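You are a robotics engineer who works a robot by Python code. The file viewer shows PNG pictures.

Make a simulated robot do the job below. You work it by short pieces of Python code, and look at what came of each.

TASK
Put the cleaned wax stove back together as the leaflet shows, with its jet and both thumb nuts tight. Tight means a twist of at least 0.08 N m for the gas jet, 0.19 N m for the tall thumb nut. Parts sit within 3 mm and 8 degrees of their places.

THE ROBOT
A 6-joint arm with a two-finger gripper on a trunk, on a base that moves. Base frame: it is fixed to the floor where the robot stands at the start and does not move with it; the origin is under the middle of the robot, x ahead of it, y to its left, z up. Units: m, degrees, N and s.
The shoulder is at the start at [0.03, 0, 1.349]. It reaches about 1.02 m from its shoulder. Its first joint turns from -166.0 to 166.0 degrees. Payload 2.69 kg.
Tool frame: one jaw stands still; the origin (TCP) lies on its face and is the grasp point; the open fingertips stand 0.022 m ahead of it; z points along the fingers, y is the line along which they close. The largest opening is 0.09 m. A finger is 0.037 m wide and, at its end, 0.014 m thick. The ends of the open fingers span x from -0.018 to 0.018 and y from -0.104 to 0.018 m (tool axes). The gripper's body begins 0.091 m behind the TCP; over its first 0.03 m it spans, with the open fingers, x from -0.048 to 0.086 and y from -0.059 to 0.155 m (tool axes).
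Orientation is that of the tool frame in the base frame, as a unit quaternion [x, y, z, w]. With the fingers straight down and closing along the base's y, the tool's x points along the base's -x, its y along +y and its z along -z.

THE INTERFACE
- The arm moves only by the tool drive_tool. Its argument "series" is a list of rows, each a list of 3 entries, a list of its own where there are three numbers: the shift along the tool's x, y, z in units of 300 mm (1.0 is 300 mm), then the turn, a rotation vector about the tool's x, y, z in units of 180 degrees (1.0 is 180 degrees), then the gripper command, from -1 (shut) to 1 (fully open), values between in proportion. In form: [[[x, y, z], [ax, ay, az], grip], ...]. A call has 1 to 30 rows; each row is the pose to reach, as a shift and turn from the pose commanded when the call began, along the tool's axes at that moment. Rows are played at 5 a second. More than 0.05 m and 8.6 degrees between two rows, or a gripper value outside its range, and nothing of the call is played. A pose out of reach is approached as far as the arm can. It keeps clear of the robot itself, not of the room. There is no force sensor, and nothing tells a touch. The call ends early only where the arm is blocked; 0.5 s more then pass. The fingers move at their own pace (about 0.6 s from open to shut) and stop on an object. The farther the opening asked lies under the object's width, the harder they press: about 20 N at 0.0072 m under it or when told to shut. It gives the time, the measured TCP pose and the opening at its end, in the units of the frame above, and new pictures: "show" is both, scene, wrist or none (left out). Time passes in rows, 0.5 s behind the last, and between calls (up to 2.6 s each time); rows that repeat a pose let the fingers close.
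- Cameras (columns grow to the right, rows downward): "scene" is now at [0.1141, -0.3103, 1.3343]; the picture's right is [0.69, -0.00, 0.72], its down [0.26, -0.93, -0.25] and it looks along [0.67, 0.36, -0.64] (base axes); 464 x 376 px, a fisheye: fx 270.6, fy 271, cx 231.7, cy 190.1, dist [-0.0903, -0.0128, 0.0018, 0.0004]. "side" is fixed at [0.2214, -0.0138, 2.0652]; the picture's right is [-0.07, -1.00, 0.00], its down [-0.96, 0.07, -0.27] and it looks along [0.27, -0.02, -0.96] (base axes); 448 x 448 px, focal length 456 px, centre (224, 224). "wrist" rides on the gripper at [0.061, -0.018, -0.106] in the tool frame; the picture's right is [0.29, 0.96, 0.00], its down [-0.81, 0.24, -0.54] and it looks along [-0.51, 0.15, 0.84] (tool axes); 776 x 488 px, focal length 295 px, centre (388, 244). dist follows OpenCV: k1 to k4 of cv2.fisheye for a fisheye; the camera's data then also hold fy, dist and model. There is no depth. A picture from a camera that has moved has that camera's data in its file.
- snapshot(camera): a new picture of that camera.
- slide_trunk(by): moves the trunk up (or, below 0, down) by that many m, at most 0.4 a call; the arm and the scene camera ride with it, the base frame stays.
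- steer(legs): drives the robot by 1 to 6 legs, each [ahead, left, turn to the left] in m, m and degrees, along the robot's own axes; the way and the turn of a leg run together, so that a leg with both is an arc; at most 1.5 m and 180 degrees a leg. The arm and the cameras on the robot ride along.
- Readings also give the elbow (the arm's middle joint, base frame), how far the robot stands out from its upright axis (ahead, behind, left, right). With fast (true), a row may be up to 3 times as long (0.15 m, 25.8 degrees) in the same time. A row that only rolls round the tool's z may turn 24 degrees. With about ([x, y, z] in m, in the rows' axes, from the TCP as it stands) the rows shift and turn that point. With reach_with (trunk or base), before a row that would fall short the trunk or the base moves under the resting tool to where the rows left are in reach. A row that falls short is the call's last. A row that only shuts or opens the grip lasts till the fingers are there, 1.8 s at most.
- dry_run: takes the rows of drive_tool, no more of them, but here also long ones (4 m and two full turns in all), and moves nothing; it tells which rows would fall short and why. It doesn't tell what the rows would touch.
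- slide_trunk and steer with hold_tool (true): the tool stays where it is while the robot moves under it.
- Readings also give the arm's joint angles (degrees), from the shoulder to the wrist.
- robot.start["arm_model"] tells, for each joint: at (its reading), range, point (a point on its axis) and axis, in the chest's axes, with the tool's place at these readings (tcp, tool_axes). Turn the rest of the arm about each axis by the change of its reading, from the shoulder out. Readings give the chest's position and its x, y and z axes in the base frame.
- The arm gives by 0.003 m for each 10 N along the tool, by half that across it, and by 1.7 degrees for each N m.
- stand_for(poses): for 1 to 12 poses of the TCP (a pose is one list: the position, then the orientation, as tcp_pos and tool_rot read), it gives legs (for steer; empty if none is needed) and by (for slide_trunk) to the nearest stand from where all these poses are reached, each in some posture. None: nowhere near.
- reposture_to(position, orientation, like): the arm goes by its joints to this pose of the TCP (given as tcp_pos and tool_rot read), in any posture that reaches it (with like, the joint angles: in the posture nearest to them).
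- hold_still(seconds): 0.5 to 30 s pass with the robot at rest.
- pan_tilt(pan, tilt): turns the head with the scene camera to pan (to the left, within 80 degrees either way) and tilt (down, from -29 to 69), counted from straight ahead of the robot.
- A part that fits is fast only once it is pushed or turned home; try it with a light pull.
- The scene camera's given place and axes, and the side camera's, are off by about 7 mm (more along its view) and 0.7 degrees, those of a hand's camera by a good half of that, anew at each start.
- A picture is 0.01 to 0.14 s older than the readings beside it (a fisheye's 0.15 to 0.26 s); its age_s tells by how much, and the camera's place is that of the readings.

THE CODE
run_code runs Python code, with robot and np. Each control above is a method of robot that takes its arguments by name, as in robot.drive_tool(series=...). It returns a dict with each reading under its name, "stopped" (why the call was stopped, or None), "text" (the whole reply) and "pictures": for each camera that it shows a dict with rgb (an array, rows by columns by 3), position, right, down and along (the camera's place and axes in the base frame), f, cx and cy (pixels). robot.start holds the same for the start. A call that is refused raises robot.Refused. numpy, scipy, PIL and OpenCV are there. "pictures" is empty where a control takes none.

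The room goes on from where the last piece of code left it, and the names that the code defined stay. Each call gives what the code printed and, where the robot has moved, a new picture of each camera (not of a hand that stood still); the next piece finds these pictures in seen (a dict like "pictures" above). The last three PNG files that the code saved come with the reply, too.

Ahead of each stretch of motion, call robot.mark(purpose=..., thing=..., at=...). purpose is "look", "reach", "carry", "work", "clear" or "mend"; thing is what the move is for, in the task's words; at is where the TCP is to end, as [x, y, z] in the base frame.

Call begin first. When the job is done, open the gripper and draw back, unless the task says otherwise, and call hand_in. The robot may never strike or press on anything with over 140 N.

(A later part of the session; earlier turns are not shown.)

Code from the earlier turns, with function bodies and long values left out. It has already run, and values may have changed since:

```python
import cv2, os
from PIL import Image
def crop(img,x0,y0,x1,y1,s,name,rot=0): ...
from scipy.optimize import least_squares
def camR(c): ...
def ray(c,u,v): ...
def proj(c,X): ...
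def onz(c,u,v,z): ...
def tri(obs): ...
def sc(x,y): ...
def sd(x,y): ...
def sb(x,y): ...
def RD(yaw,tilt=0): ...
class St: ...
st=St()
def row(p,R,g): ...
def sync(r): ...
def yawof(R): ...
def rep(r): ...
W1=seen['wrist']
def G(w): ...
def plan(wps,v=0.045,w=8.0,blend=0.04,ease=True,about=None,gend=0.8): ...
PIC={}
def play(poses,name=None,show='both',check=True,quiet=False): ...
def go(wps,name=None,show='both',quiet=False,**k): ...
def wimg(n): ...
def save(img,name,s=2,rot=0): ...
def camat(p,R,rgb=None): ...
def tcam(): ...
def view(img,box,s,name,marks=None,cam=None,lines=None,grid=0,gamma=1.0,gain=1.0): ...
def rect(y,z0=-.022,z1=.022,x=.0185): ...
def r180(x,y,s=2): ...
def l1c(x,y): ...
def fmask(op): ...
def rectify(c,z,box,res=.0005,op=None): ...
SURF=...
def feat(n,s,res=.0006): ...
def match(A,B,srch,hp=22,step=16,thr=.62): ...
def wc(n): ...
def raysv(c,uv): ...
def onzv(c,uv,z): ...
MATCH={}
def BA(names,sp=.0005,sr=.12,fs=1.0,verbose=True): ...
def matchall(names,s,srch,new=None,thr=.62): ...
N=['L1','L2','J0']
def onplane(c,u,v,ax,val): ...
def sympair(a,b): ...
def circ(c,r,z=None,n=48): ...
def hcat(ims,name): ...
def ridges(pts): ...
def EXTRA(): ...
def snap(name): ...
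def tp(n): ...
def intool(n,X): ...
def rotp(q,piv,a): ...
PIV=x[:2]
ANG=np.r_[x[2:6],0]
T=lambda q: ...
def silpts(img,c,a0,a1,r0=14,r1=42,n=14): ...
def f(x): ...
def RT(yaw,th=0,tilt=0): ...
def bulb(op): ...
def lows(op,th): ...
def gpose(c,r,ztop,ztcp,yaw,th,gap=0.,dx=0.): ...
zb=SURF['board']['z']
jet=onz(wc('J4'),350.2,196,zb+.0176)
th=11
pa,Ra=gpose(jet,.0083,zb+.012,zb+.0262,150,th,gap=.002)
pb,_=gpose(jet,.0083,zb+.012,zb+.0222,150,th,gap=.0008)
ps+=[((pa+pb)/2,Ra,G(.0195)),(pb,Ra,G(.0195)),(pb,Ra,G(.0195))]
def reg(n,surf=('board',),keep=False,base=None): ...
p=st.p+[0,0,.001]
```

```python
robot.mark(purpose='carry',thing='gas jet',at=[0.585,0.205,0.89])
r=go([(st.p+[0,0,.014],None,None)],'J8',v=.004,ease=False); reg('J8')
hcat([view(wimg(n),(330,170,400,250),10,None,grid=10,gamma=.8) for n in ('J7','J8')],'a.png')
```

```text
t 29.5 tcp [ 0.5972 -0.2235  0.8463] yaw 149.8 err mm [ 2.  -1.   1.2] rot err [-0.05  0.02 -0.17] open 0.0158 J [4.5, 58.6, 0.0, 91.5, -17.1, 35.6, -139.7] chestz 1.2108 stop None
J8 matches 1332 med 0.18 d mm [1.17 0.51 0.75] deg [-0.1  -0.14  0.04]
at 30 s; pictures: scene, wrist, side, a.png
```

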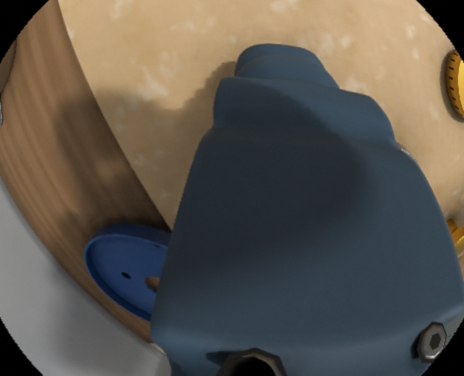

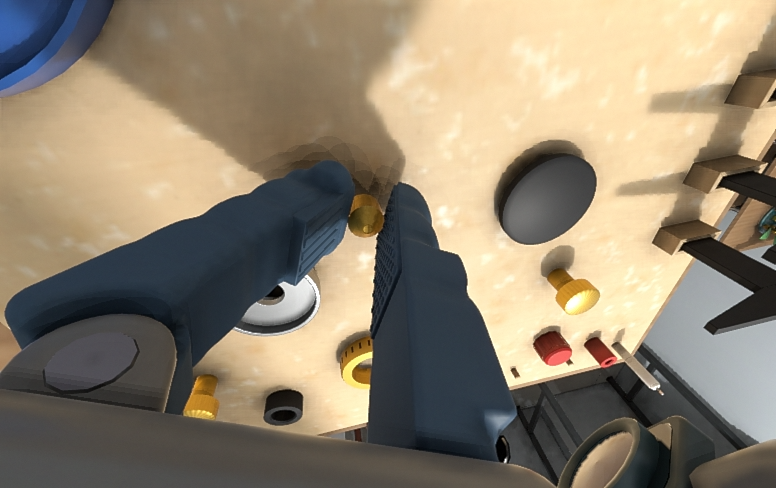

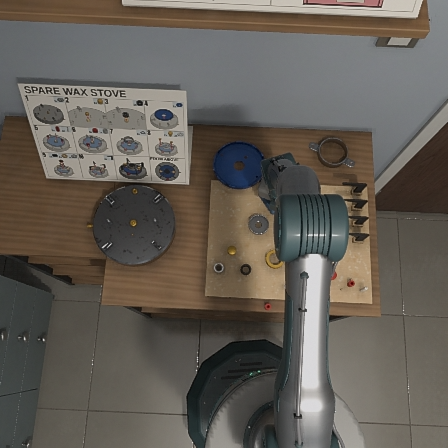

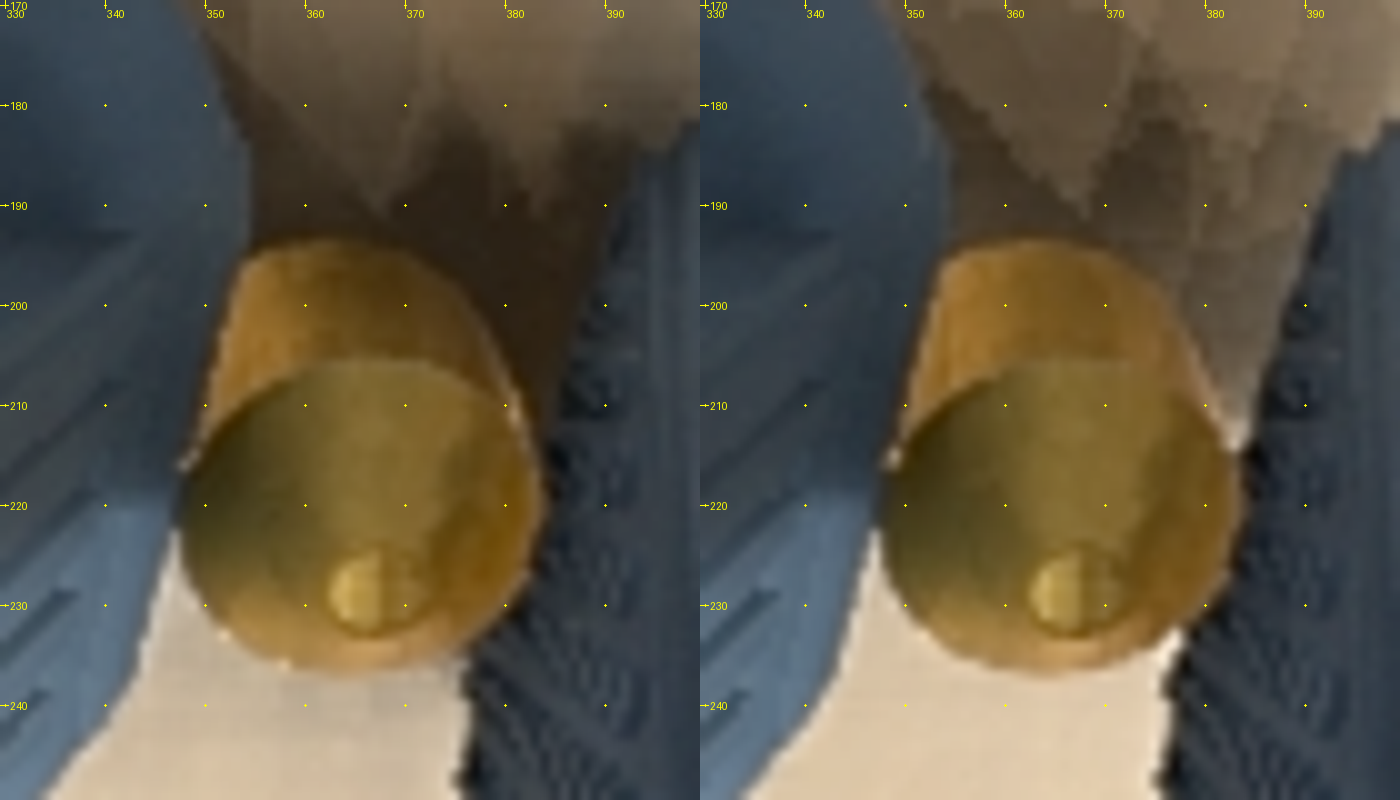

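```python
jetb=np.array([jet[0],jet[1],zb])
JT=intool('J7',jetb)+[0,.0002,0]; JA=tp('J7')[1].inv().apply([0,0,1]); print('jet in tool',JT*1e3,JA)
c1,c2=wc('L1'),wc('L2')
stud,e=tri([(c1,*l1c(170,195)),(c2,522.8,124.3)]); print('stud tip',stud,e)
sR,e=tri([(c1,*l1c(240,172)),(c2,447,118)]); print(sR,e)
def holdpose(X,yaw,th,T): R=RT(yaw,th); return np.array(X)-R.apply(T),R
ph,Rh=holdpose(stud+[0,0,.035],185,11,JT)
ps=plan([((0.597,-0.20,0.93),RT(155,11),None),((0.585,0.12,0.945),RT(180,11),None),(ph,Rh,None,.025)],blend=.06)
r=play(ps,'J9')
save(wimg('J9'),'a.png',2)
```

```text
jet in tool [ -1.185  -10.8999  20.2693] [ 0.0032  0.1913 -0.9815]
stud tip [0.5843 0.1998 0.8609] [0.0001, 0.0001]
[0.5806 0.1365 0.8837] [0.0005, 0.0005]
t 33.5 tcp [0.5892 0.1921 0.919 ] yaw -175.3 err mm [ 3.1 -1.   1.1] rot err [ 0.09 -0.   -0.28] open 0.0158 J [-33.9, 58.7, 0.0, 75.1, -12.1, 51.9, -142.8] chestz 1.2093 stop None
at 33 s; pictures: scene, wrist, side, a.png
```

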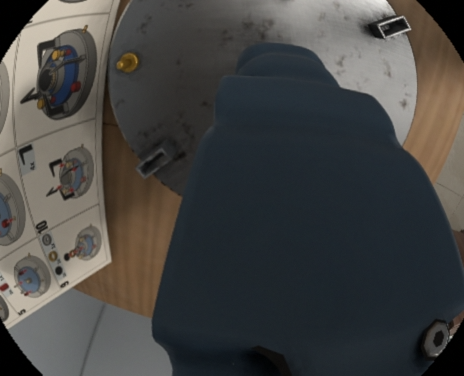

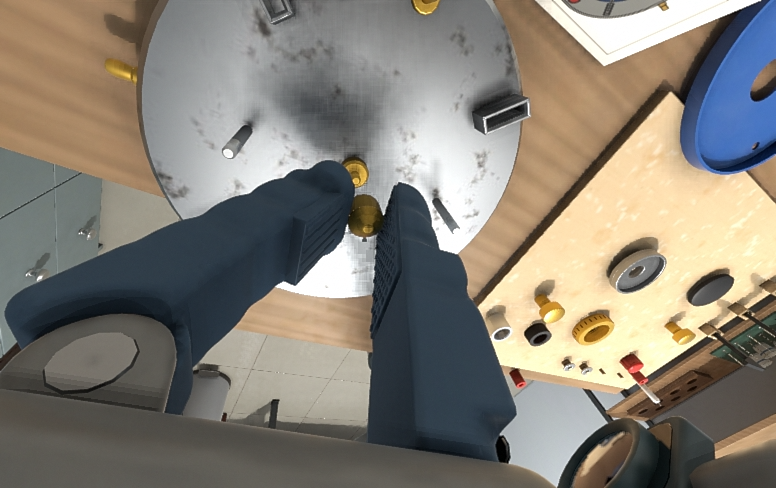

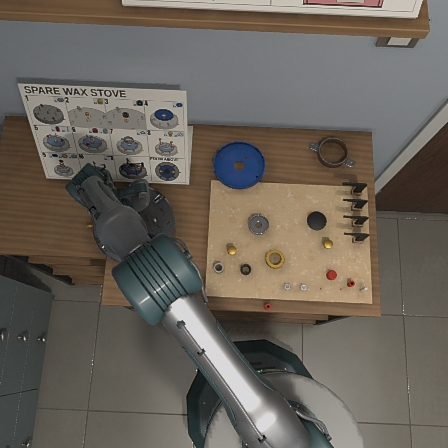

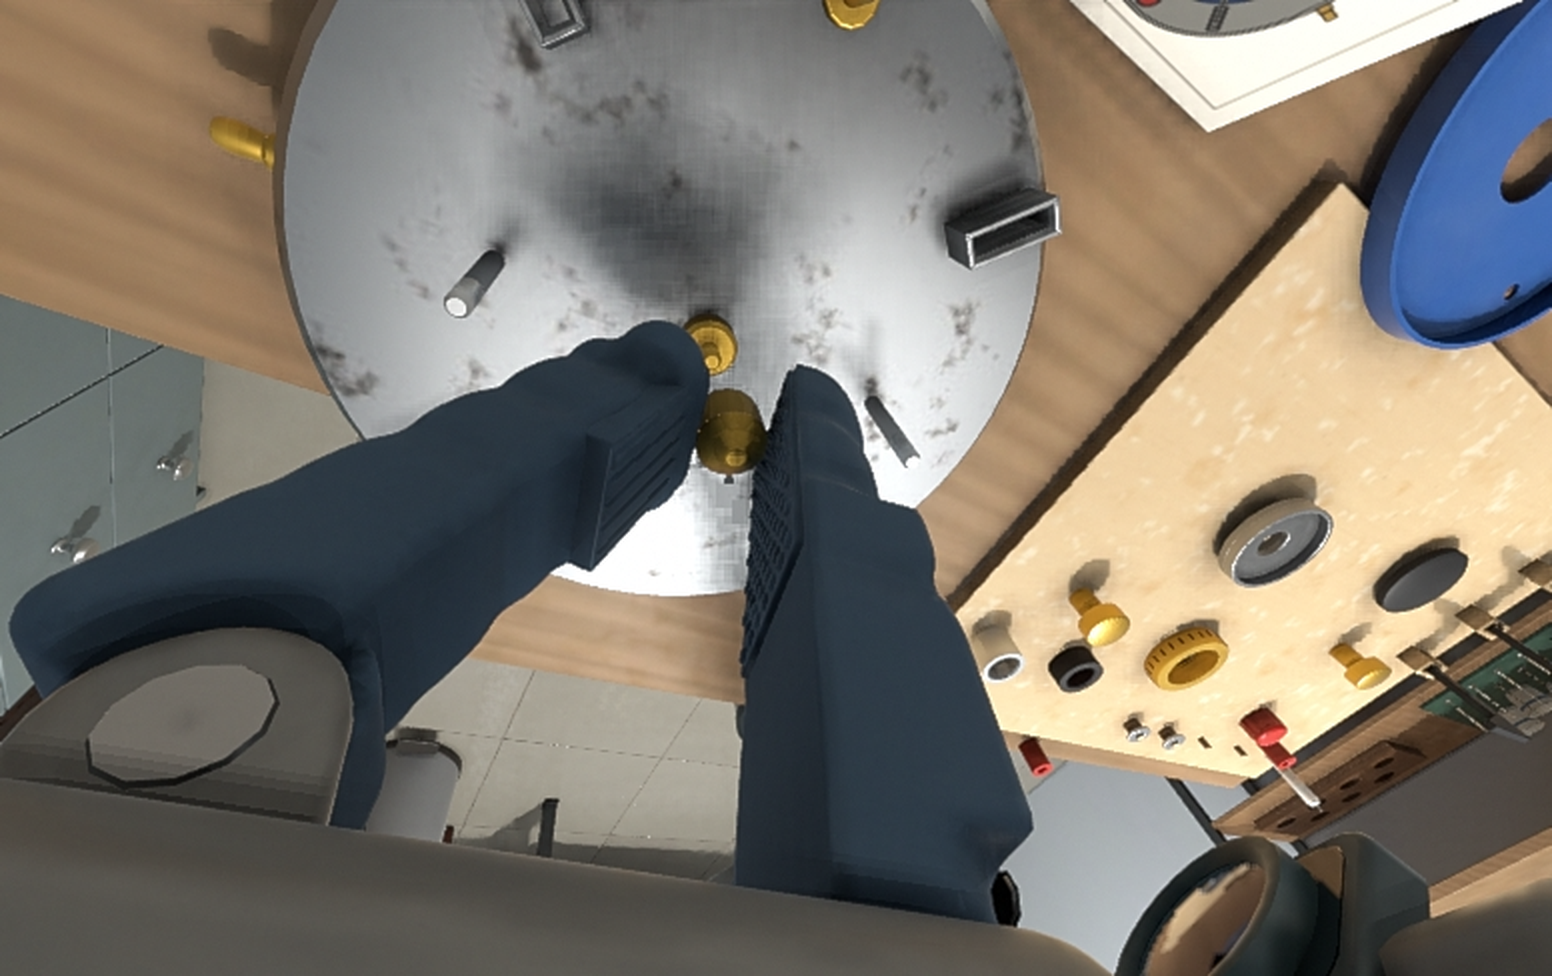

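```python
SURF['deck']['c']=(.584,.200); SURF['deck']['z']=.845
for n in ('L1','L2','J9'): PIC[n]['surf']=('board','deck')
N.append('J9')
matchall(N,'board',.006,new=['J9']); Fd=matchall(['L1','L2','J9'],'deck',.012,thr=.6); BA(N,fs=1.5,sp=.0008)
matchall(N,'board',.003,new=['J9']); Fd=matchall(['L1','L2','J9'],'deck',.003,thr=.6); BA(N,fs=.7,sp=.0008,verbose=2)
a=view(wimg('J9'),(335,145,385,245),10,None,grid=5,gamma=.8); b=view(wimg('L2'),(495,95,545,145),14,None,grid=5)
hcat([a,b],'a.png')
hcat([view(wimg('J9'),(210,115,265,170),12,None,grid=5),view(wimg('J9'),(420,185,475,240),12,None,grid=5)],'b.png')
hcat([view(wimg('L2'),(575,115,630,170),12,None,grid=5),view(wimg('L2'),(420,85,475,140),12,None,grid=5)],'c.png')
```

```text
t [ 0.0628 -0.0171 -0.1113] dt mm [ 3.2698  2.1256 -5.1611] +- [0.4526 0.4432 0.2988] dR [ 0.2638  0.3184 -0.0459] {'board': np.float64(0.8101), 'deck': np.float64(0.8442)}
L1 [-0.28 -0.24 -0.5 ] [ 0.11  0.07 -0.1 ]
L2 [ 0.27  0.16 -0.64] [-0.05 -0.07  0.12]
J0 [ 0.82  0.11 -0.07] [ 0.03  0.03 -0.07]
J1 [-0.52  0.5   0.17] [ 0.06  0.11 -0.08]
J4 [-0.26 -0.49  0.13] [ 0.02 -0.07  0.08]
J9 [-0.02 -0.04  0.92] [ 0.05 -0.1   0.08]
t [ 0.0627 -0.0171 -0.1113] dt mm [ 3.2232  2.1493 -5.1615] +- [0.4536 0.4437 0.2988] dR [ 0.2645  0.3198 -0.0408] {'board': np.float64(0.8101), 'deck': np.float64(0.8443)}
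('L1', 'L2', 'board') 88 med 0.10 inl 88
('L1', 'J0', 'board') 259 med 0.11 inl 258
('L2', 'J0', 'board') 98 med 0.12 inl 98
('L1', 'J1', 'board') 197 med 0.13 inl 197
('L2', 'J1', 'board') 82 med 0.22 inl 80
('J0', 'J1', 'board') 341 med 0.12 inl 337
('L1', 'J4', 'board') 208 med 0.12 inl 208
('L2', 'J4', 'board') 83 med 0.16 inl 82
('J0', 'J4', 'board') 375 med 0.09 inl 371
('J1', 'J4', 'board') 339 med 0.12 inl 335
('L1', 'J9', 'board') 354 med 0.11 inl 353
('L2', 'J9', 'board') 184 med 0.09 inl 183
('J0', 'J9', 'board') 319 med 0.18 inl 315
('J1', 'J9', 'board') 240 med 0.23 inl 230
('J4', 'J9', 'board') 259 med 0.20 inl 253
('L1', 'L2', 'deck') 66 med 0.25 inl 62
('L1', 'J9', 'deck') 24 med 0.44 inl 19
('L2', 'J9', 'deck') 53 med 0.12 inl 50
L1 [-0.26 -0.28 -0.55] [ 0.13  0.08 -0.1 ]
L2 [ 0.24  0.18 -0.63] [-0.06 -0.07  0.11]
J0 [ 0.8   0.11 -0.06] [ 0.03  0.03 -0.07]
J1 [-0.53  0.52  0.17] [ 0.07  0.11 -0.08]
J4 [-0.27 -0.49  0.14] [ 0.02 -0.07  0.08]
J9 [ 0.01 -0.05  0.94] [ 0.05 -0.1   0.08]
at 33 s; pictures: a.png, b.png, c.png
```

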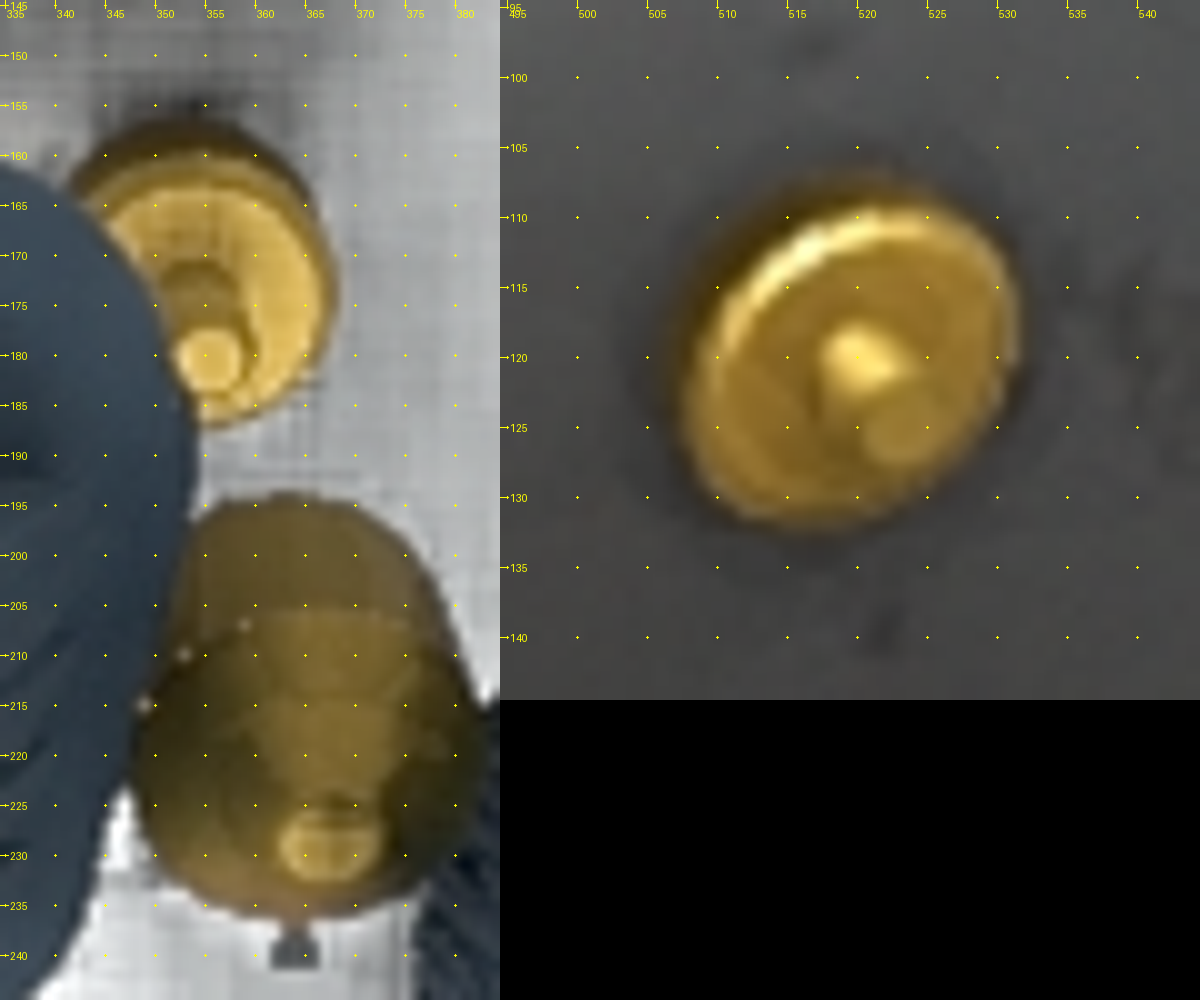

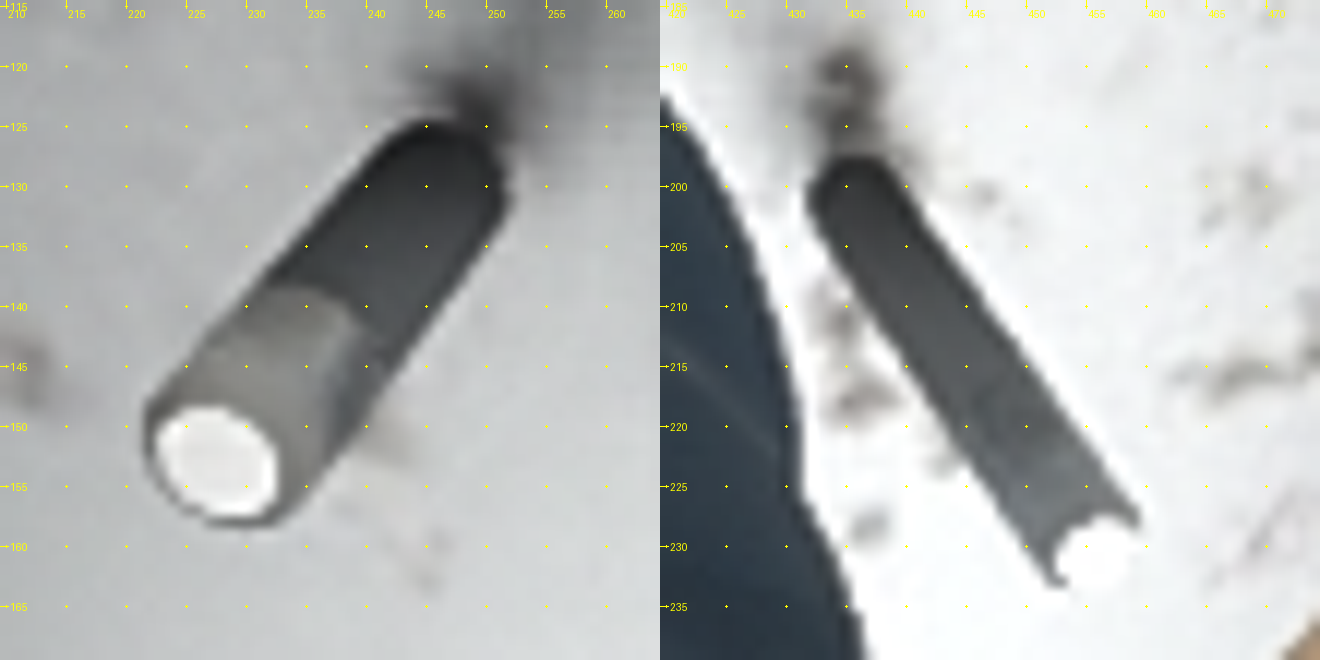

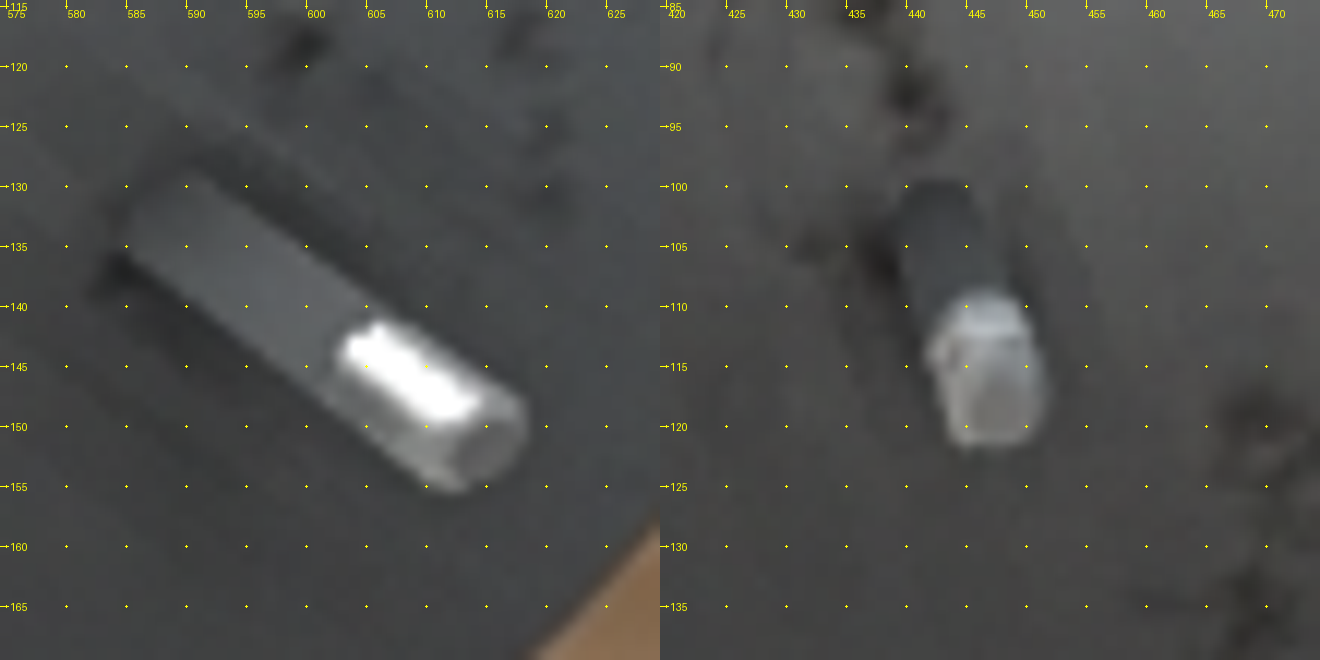

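```python
c9,c2=wc('J9'),wc('L2'); zd=SURF['deck']['z']; zb=SURF['board']['z']; tc=tcam()
stud,e=tri([(c9,355.5,180.3),(c2,523.0,125.0)]); print('stud tip',stud,e)
sL,e=tri([(c9,227.6,152.9),(c2,615,151.7)]); print('sL',sL,e)
sR,e=tri([(c9,455.7,231),(c2,447.3,118.3)]); print('sR',sR,e, 'mid',(sL+sR)/2,np.linalg.norm(sL-sR))
ign,e=tri([(wc('L1'),*l1c(80,260)),(c2,545.2,73.3)]); print('ign',ign,e)
val,e=tri([(wc('L1'),*l1c(396,62)),(c2,478.3,221.3)]); print('valve',val,e)
L=[circ(stud,.0021),circ(stud,.003,zd+.008),circ(stud,.0095,zd+.007),circ(stud,.0095,zd),circ(sL,.0033,zd),circ(sR,.0033,zd),circ(sL,.0033,sL[2]-.001)]
a=view(wimg('J9'),(335,145,385,195),14,None,cam=c9,lines=L); b=view(wimg('L2'),(495,95,545,145),14,None,cam=c2,lines=L)
c_=view(wimg('J9'),(210,115,260,165),12,None,cam=c9,lines=L)
hcat([a,b,c_],'a.png')
# moving jaw: visual hull in its own frame
def jawmask(img):
    f=img.astype(np.float32); m=((f[...,2]-f[...,0])/(f.sum(-1)+30)>.06).astype(np.uint8); return cv2.morphologyEx(m,cv2.MORPH_CLOSE,np.ones((5,5),np.uint8))
views=[(W1['rgb'],ANG[0]),(wimg('J0'),ANG[1]),(wimg('L2'),ANG[1]),(wimg('J1'),ANG[2]),(wimg('J2'),ANG[3]),(wimg('J3'),0)]
ys=np.arange(-.11,.01,.0005); zs=np.arange(-.07,.03,.0005); Z,Y=np.meshgrid(zs,ys,indexing='ij')
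a0=np.radians(11.8); out=np.zeros(Z.shape)
for xx in (.008,.012,.016,.02):
    ok=np.ones(Z.shape,bool)
    for img,a in views:
        da=a-a0; y,z=Y-PIV[0],Z-PIV[1]; Pq=np.stack([np.full_like(Y,xx),PIV[0]+np.cos(da)*y-np.sin(da)*z,PIV[1]+np.sin(da)*y+np.cos(da)*z],-1).reshape(-1,3)
        uv=np.round(proj(tc,Pq)).astype(int); ins=(uv[:,0]>=0)&(uv[:,0]<776)&(uv[:,1]>=0)&(uv[:,1]<300)
        m=np.ones(len(uv),bool); m[ins]=jawmask(img)[uv[ins,1],uv[ins,0]]>0; ok&=m.reshape(Z.shape)
    out+=ok
    print(xx,[(int(round(z*1e3)),round(ys[ok[np.argmin(abs(zs-z))]].min()*1e3,0)) for z in (.01,0,-.01,-.02,-.03,-.04) if ok[np.argmin(abs(zs-z))].any()])
Image.fromarray((255-out*60).astype(np.uint8)).resize((960,800),0).save('b.png')
```

```text
stud tip [0.5848 0.2001 0.8608] [0.0001, 0.0001]
sL [0.5881 0.2634 0.8841] [0.0001, 0.0001]
sR [0.581  0.1367 0.8839] [0.0002, 0.0002] mid [0.5846 0.2001 0.884 ] 0.12694292240221938
ign [0.5493 0.2019 0.8585] [0.0, 0.0]
valve [0.6796 0.1953 0.8592] [0.0, 0.0]
0.008 [(10, np.float64(-47.0)), (0, np.float64(-50.0)), (-10, np.float64(-52.0)), (-20, np.float64(-57.0)), (-30, np.float64(-58.0)), (-40, np.float64(-63.0))]
0.012 [(10, np.float64(-44.0)), (0, np.float64(-46.0)), (-10, np.float64(-49.0)), (-20, np.float64(-51.0)), (-30, np.float64(-55.0)), (-40, np.float64(-57.0))]
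0.016 [(10, np.float64(-37.0)), (0, np.float64(-42.0)), (-10, np.float64(-44.0)), (-20, np.float64(-47.0)), (-30, np.float64(-50.0)), (-40, np.float64(-52.0))]
0.02 [(10, np.float64(-33.0)), (0, np.float64(-35.0)), (-10, np.float64(-39.0)), (-20, np.float64(-43.0)), (-30, np.float64(-44.0)), (-40, np.float64(-48.0))]
at 33 s; pictures: a.png, b.png
```

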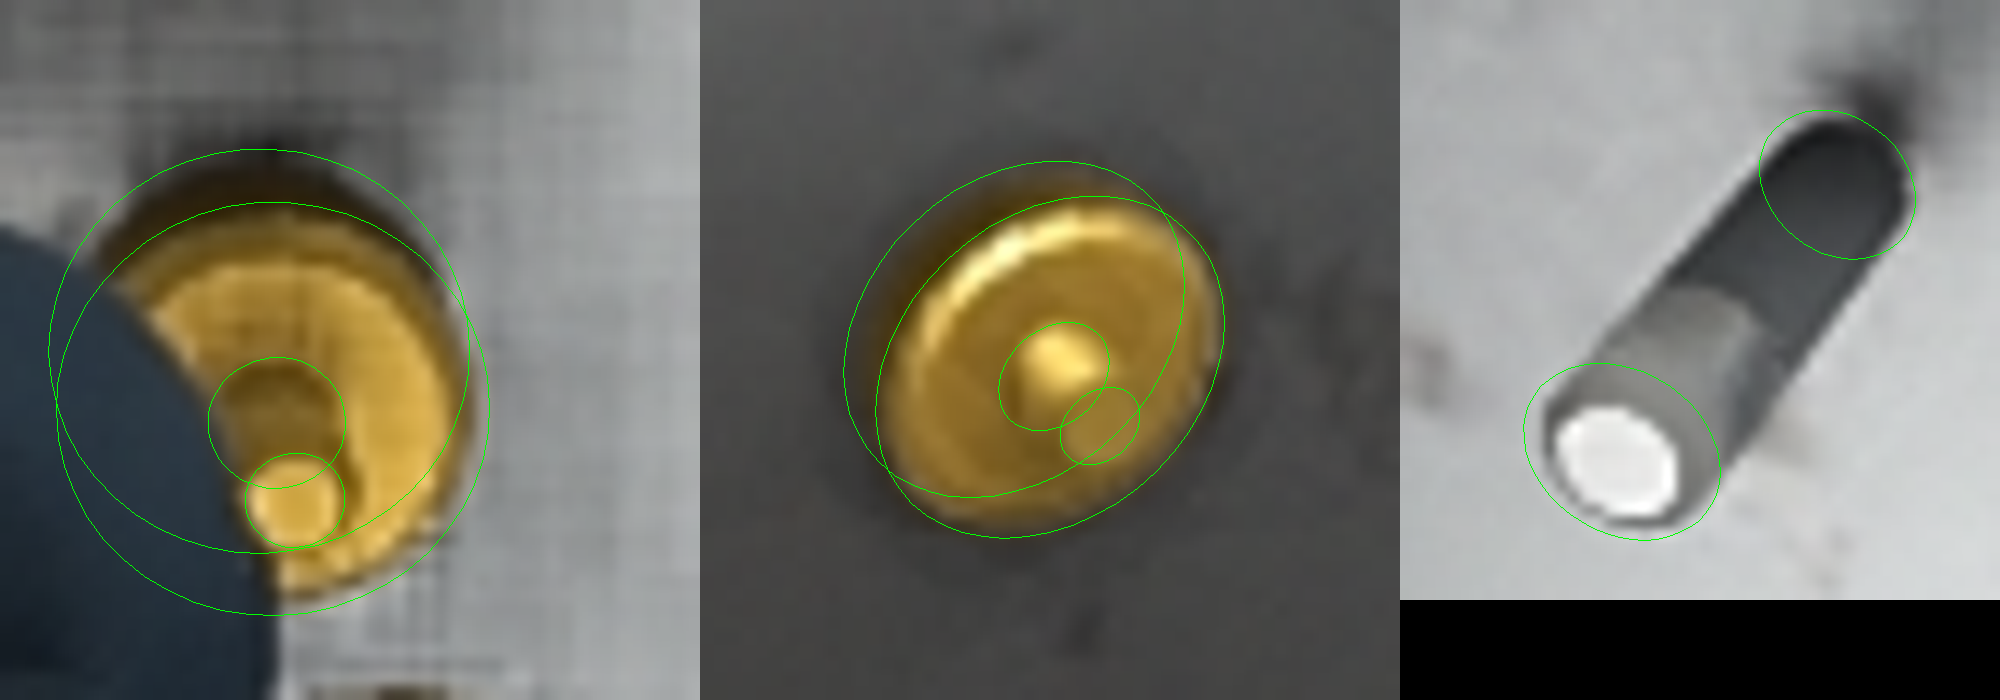

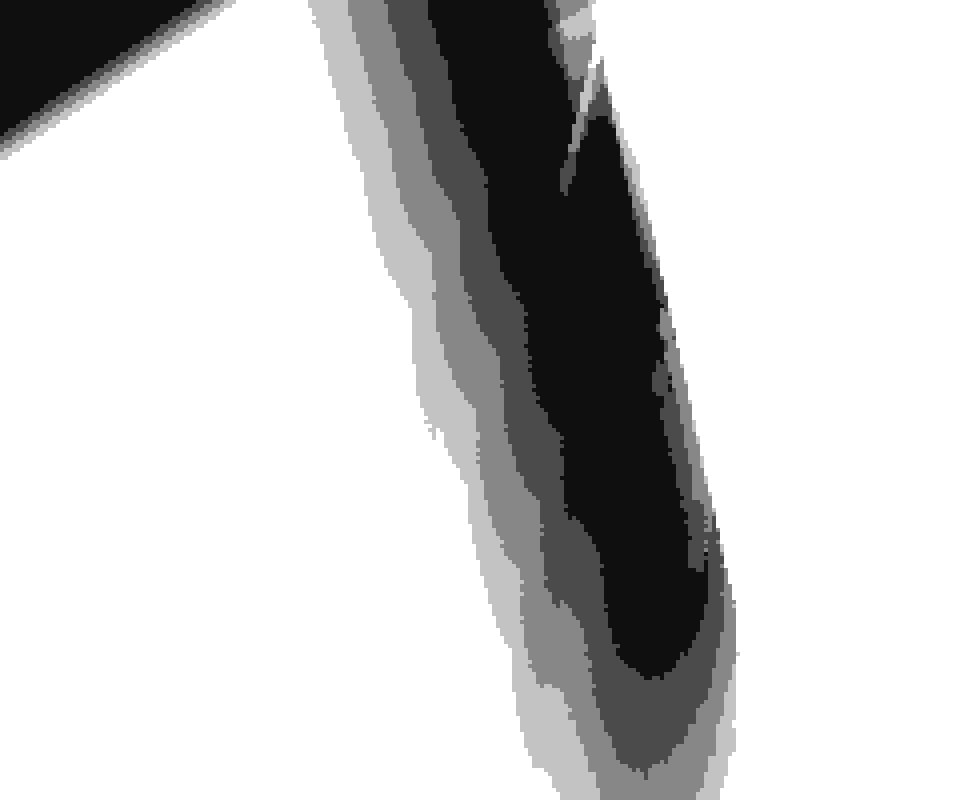

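```python
reg('J7')
jt=onz(wc('J7'),367.2,228.7,zb+.0176); js=onz(wc('J7'),365.3,221.0,zb+.012); print(jt,js)
jetb=np.array([(jt[0]+js[0])/2,(jt[1]+js[1])/2,zb]); JT=intool('J7',jetb); print(JT*1e3)
def held(n,T): p,R=tp(n); return p+R.apply(T)
print('now',held('J9',JT)-stud)
ph,Rh=holdpose(stud+[0,0,.002]-PIC['J9']['d'][:3],185,11,JT)
r=go([(ph,Rh,None)],'J10',v=.009); reg('J10',('board','deck'))
print('jet bottom - stud tip',(held('J10',JT)-stud)*1e3)
view(wimg('J10'),(320,160,410,250),12,'a.png',grid=10,gamma=.7,cam=wc('J10'),lines=[circ(stud,.009,zd),circ(stud,.0085,zd+.007),circ(held('J10',JT),.0083)])
```

```text
J7 matches 1456 med 0.19 d mm [ 1.17 -0.17  1.15] deg [-0.11 -0.12  0.03]
[ 0.5988 -0.2162  0.8277] [ 0.5995 -0.2162  0.8221]
[ -0.841  -11.0714  20.3477]
now [-0.0001 -0.0001  0.0359]
t 34.8 tcp [0.588  0.1914 0.8845] yaw -175.3 err mm [ 1.8 -1.8  0.5] rot err [ 0.09 -0.   -0.28] open 0.0158 J [-34.0, 62.2, 0.0, 74.1, -12.6, 49.5, -142.0] chestz 1.2093 stop None
J10 matches 1797 med 0.16 d mm [-0.55  0.13 -0.51] deg [-0.02 -0.1   0.05]
jet bottom - stud tip [-0.5338  0.1632  0.5479]
at 35 s; pictures: scene, wrist, side, a.png
```

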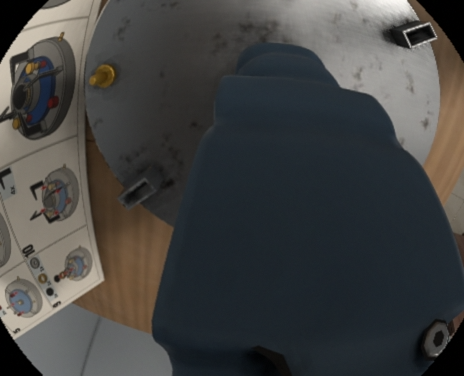

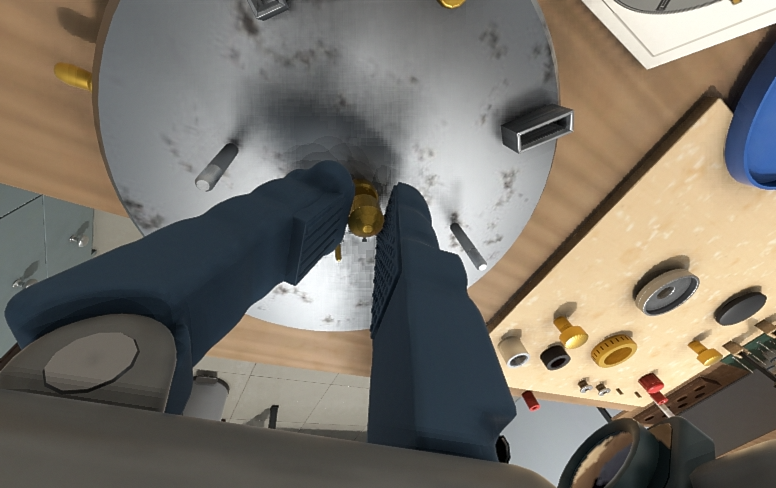

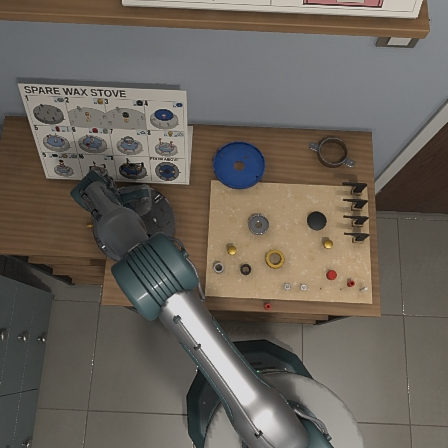

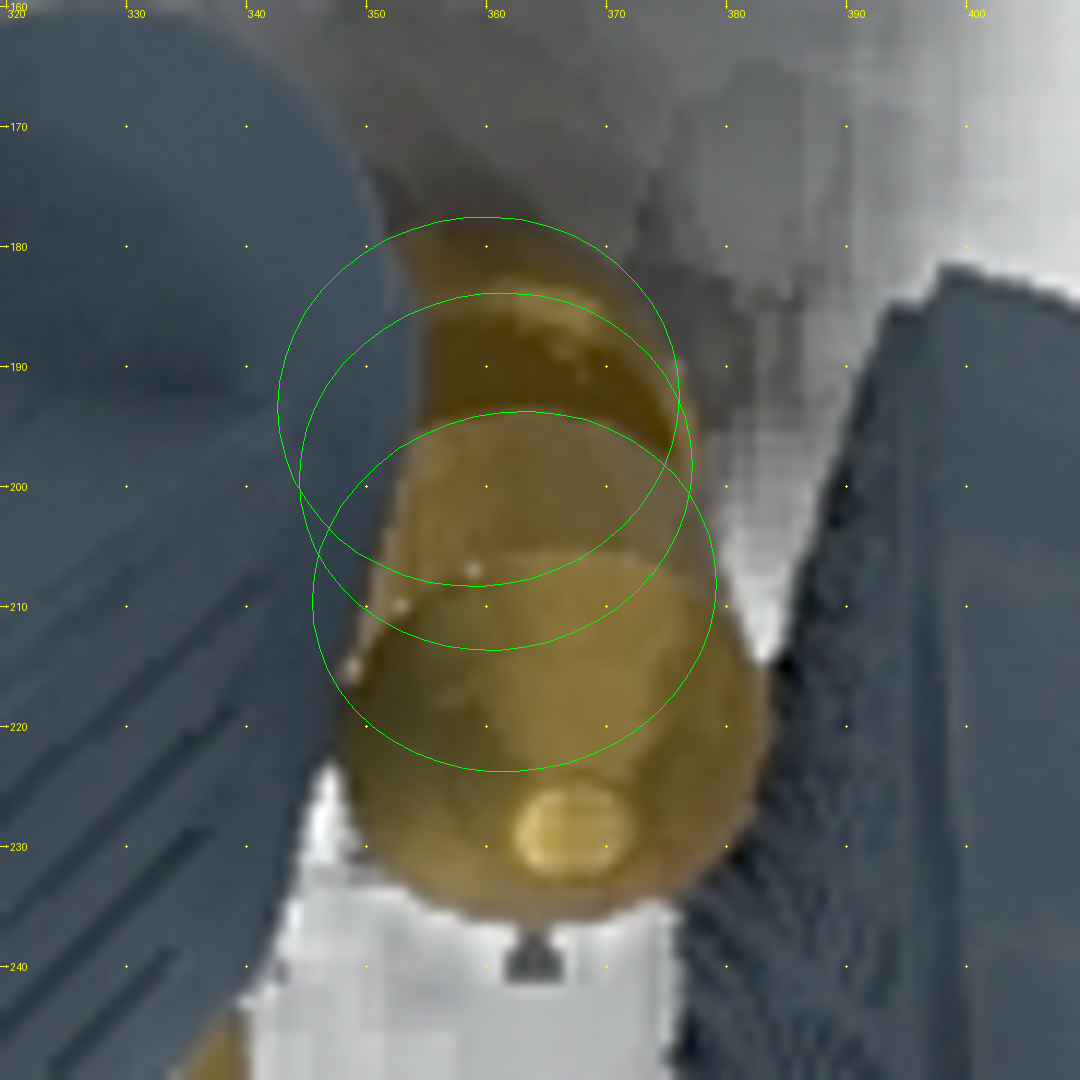

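```python
robot.mark(purpose='carry',thing='gas jet',at=list(map(float,st.p-[0,0,.004])))
p=st.p+[.0005,-.0001,0]
r=play([(p+[0,0,-.001],st.R,st.g),(p+[0,0,-.0025],st.R,st.g),(p+[0,0,-.004],st.R,st.g)],'J11'); reg('J11',('board','deck'))
print('jet bottom - stud tip',(held('J11',JT)-stud)*1e3)
def jview(n): return view(wimg(n),(330,165,400,250),10,None,grid=10,gamma=.7,cam=wc(n),lines=[circ(stud,.009,zd),circ(held(n,JT),.0083),circ(held(n,JT)+[0,0,.0176],.0025)])
hcat([jview('J10'),jview('J11')],'a.png')
```

```text
t 35.6 tcp [0.5893 0.1914 0.879 ] yaw -175.3 err mm [ 2.6 -1.7 -1. ] rot err [ 0.09 -0.   -0.28] open 0.0158 J [-33.9, 62.7, 0.0, 73.9, -12.6, 49.3, -142.0] chestz 1.2093 stop None
J11 matches 1739 med 0.16 d mm [-0.71 -0.08 -0.7 ] deg [-0.02 -0.06  0.06]
jet bottom - stud tip [-0.2078 -0.1403 -3.6421]
at 36 s; pictures: scene, wrist, side, a.png
```

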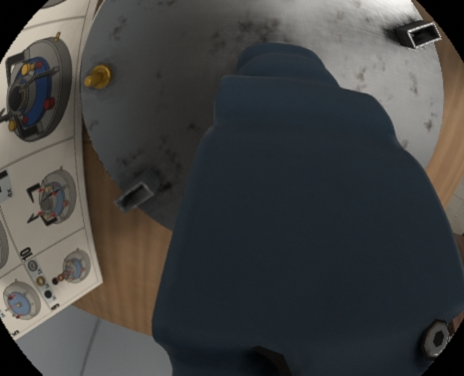

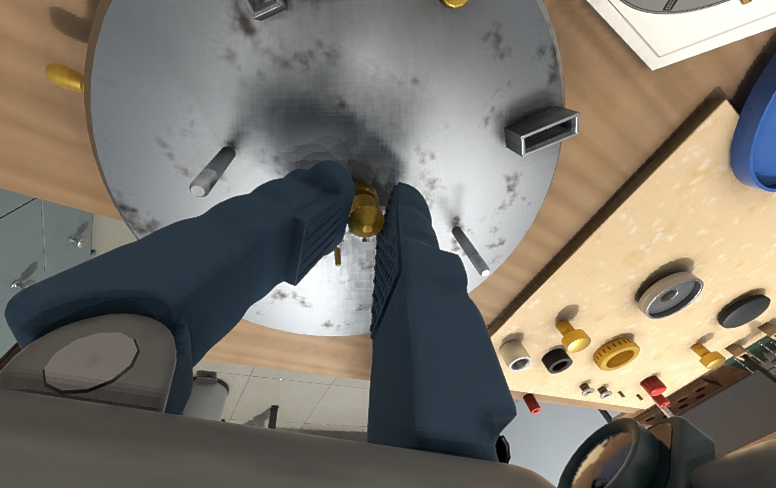

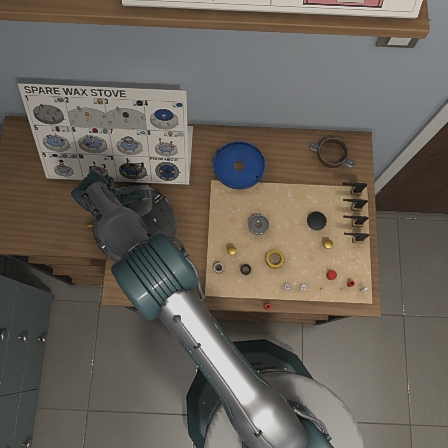

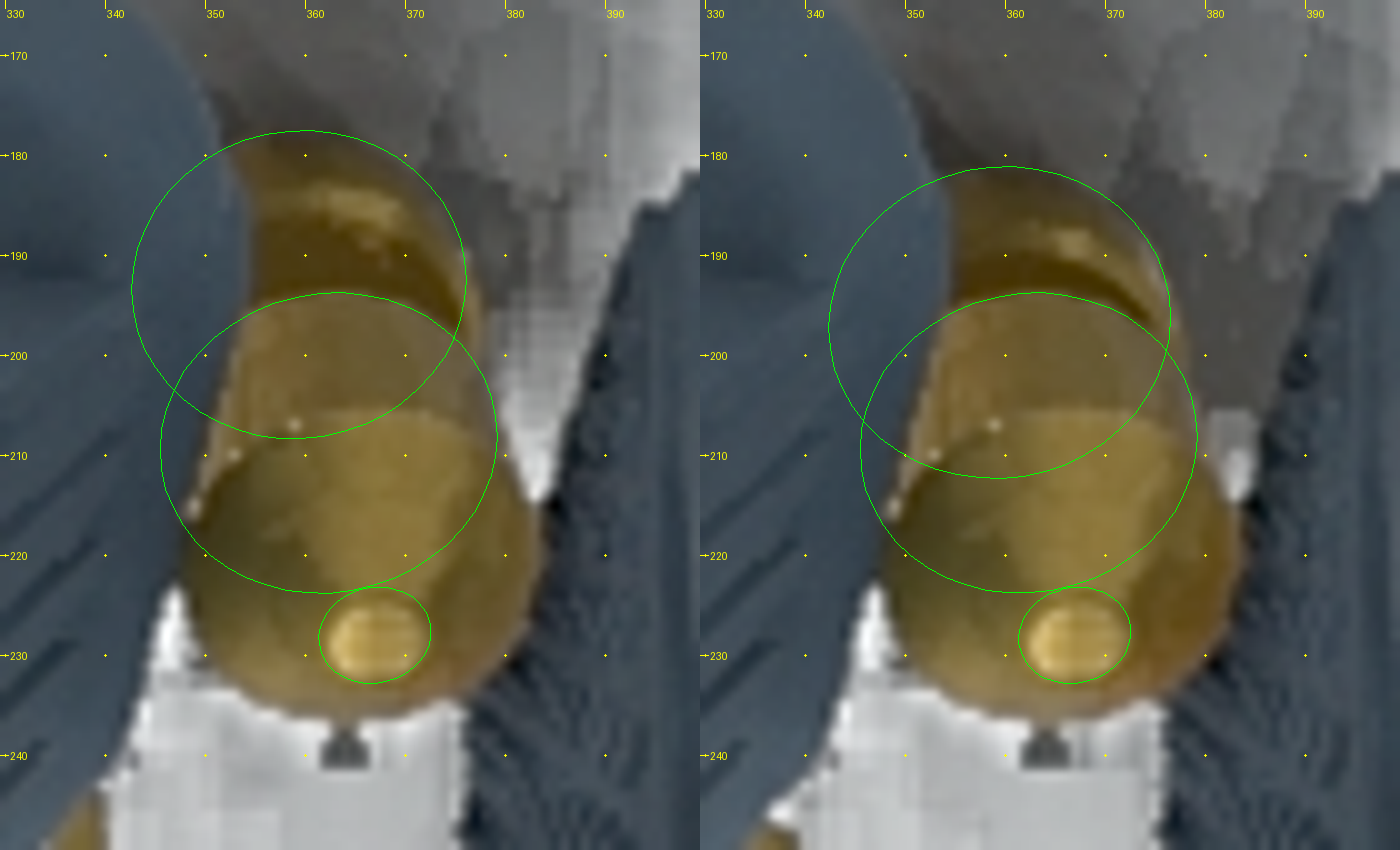

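```python
p=st.p+[.0001,.0001,0]
r=play([(p+[0,0,-.0015],st.R,st.g),(p+[0,0,-.003],st.R,st.g)],'J12'); reg('J12',('board','deck'))
print('jet bottom - stud tip',(held('J12',JT)-stud)*1e3)
hcat([jview('J11'),jview('J12')],'a.png')
```

```text
t 36.1 tcp [0.5884 0.1925 0.8776] yaw -175.3 err mm [ 1.6 -0.7  0.6] rot err [ 0.09 -0.   -0.28] open 0.0158 J [-34.0, 62.9, 0.0, 73.7, -12.7, 49.2, -141.9] chestz 1.2093 stop None
J12 matches 1730 med 0.17 d mm [-0.75  0.05  0.15] deg [-0.02 -0.08  0.04]
jet bottom - stud tip [-0.1314  0.0904 -5.7902]
at 36 s; pictures: scene, wrist, side, a.png
```

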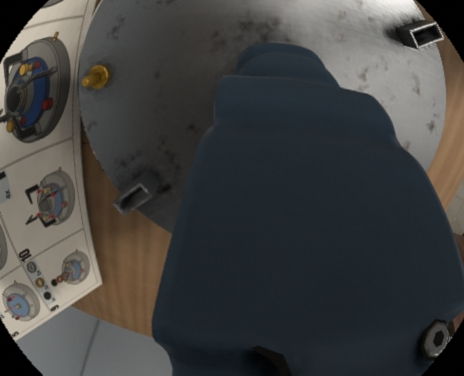

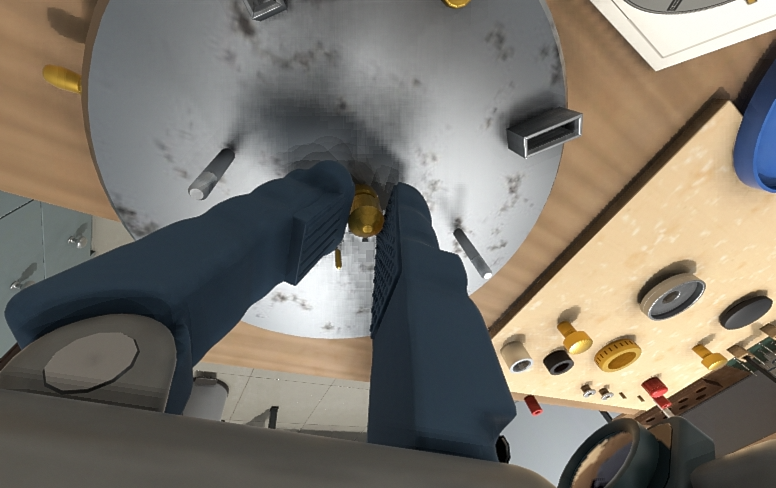

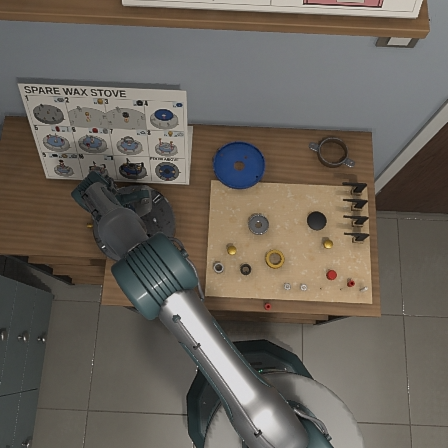

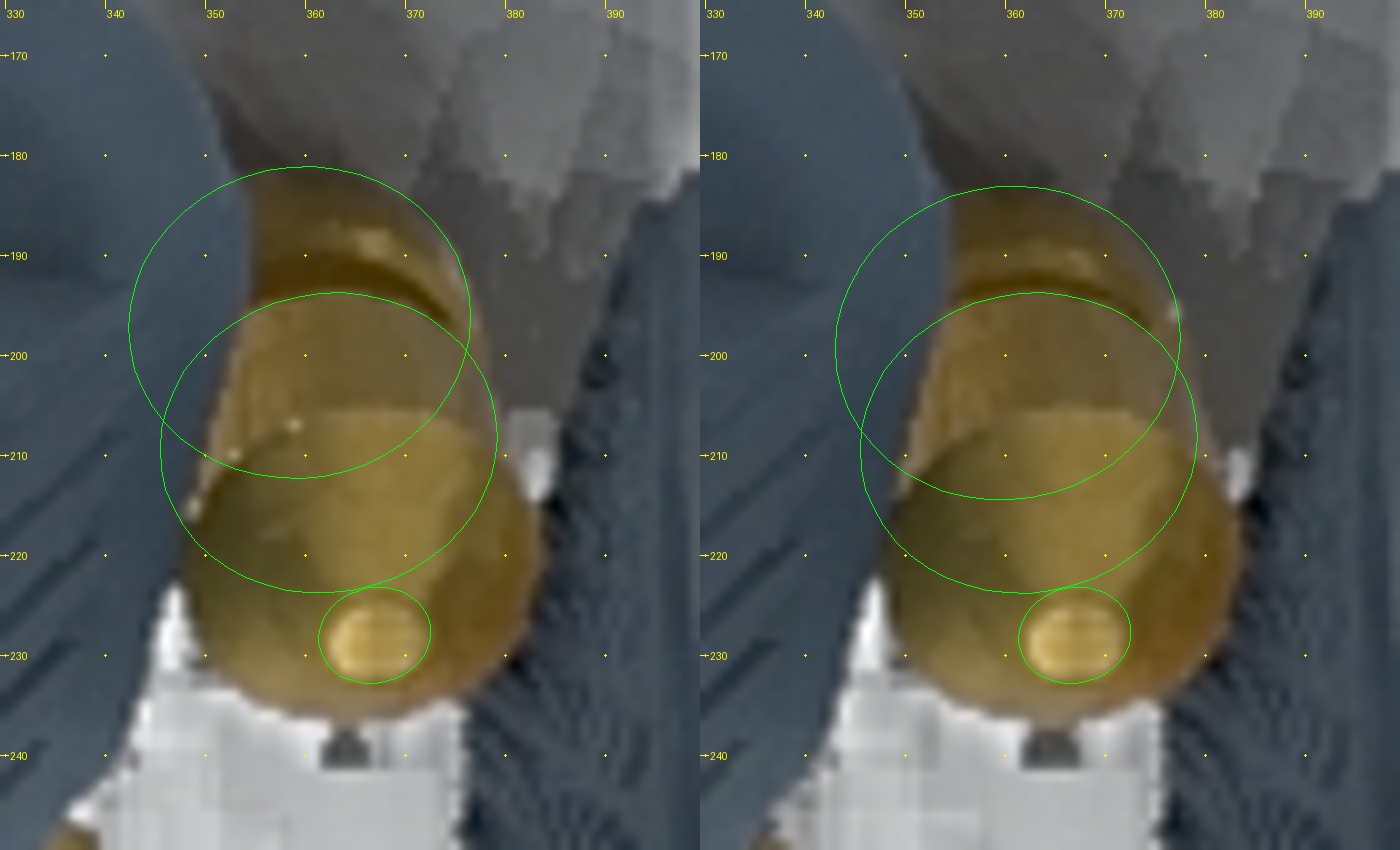

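```python
def screw(A,T,y0,y1,th,dz=0.,g=None,step=8.4,dxy=(0,0)):
    n=int(np.ceil(abs(y1-y0)/step)); out=[]
    for i in range(1,n+1):
        s=i/n; p,R=holdpose(np.array(A)+[dxy[0]*s,dxy[1]*s,dz*s],y0+(y1-y0)*s,th,T); out.append((p,R,st.g if g is None else g))
    return out
A=st.p+st.R.apply(JT); print((A-stud)*1e3)
ps=screw(A,JT,185,-130,11,-.002)
for i in (0,19): print(robot.dry_run(series=[row(*q) for q in ps[i:i+19]])['text'])
robot.mark(purpose='work',thing='gas jet',at=list(map(float,ps[-1][0])))
r=play(screw(A,JT,185,60,11,-.0007,g=G(.008)),'J13'); reg('J13',('board','deck'))
print('jet bottom - stud tip',(held('J13',JT)-stud)*1e3)
hcat([jview('J12'),jview('J13')],'a.png')
```

```text
[ 0.5879  0.0457 -5.9399]
every row is in reach
would fall short: row 3, 4, 5, 6, 7, 8, 9, 10, 11, 12, 13, 14, 15, 16, 17, 18, 19 (row 3: joint 6 at its end (1 is at the shoulder); short by 0.002 m and 139.0 degrees; another posture of the arm reaches the last pose; with reach_with the robot looks for a place from which the rows are in reach)
t 39.5 tcp [0.5815 0.2    0.8773] yaw 60.0 err mm [ 2.6 -2.9  1. ] rot err [-0.38  0.2  -0.03] open 0.015 J [-28.2, 63.3, 0.0, 72.9, 11.9, 50.3, -39.8] chestz 1.2115 stop None
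J13 matches 80 med 0.65 d mm [0.06 0.52 0.61] deg [-0.24  0.46  0.21]
jet bottom - stud tip [ 0.4839  0.4995 -6.0709]
at 39 s; pictures: scene, wrist, side, a.png
```

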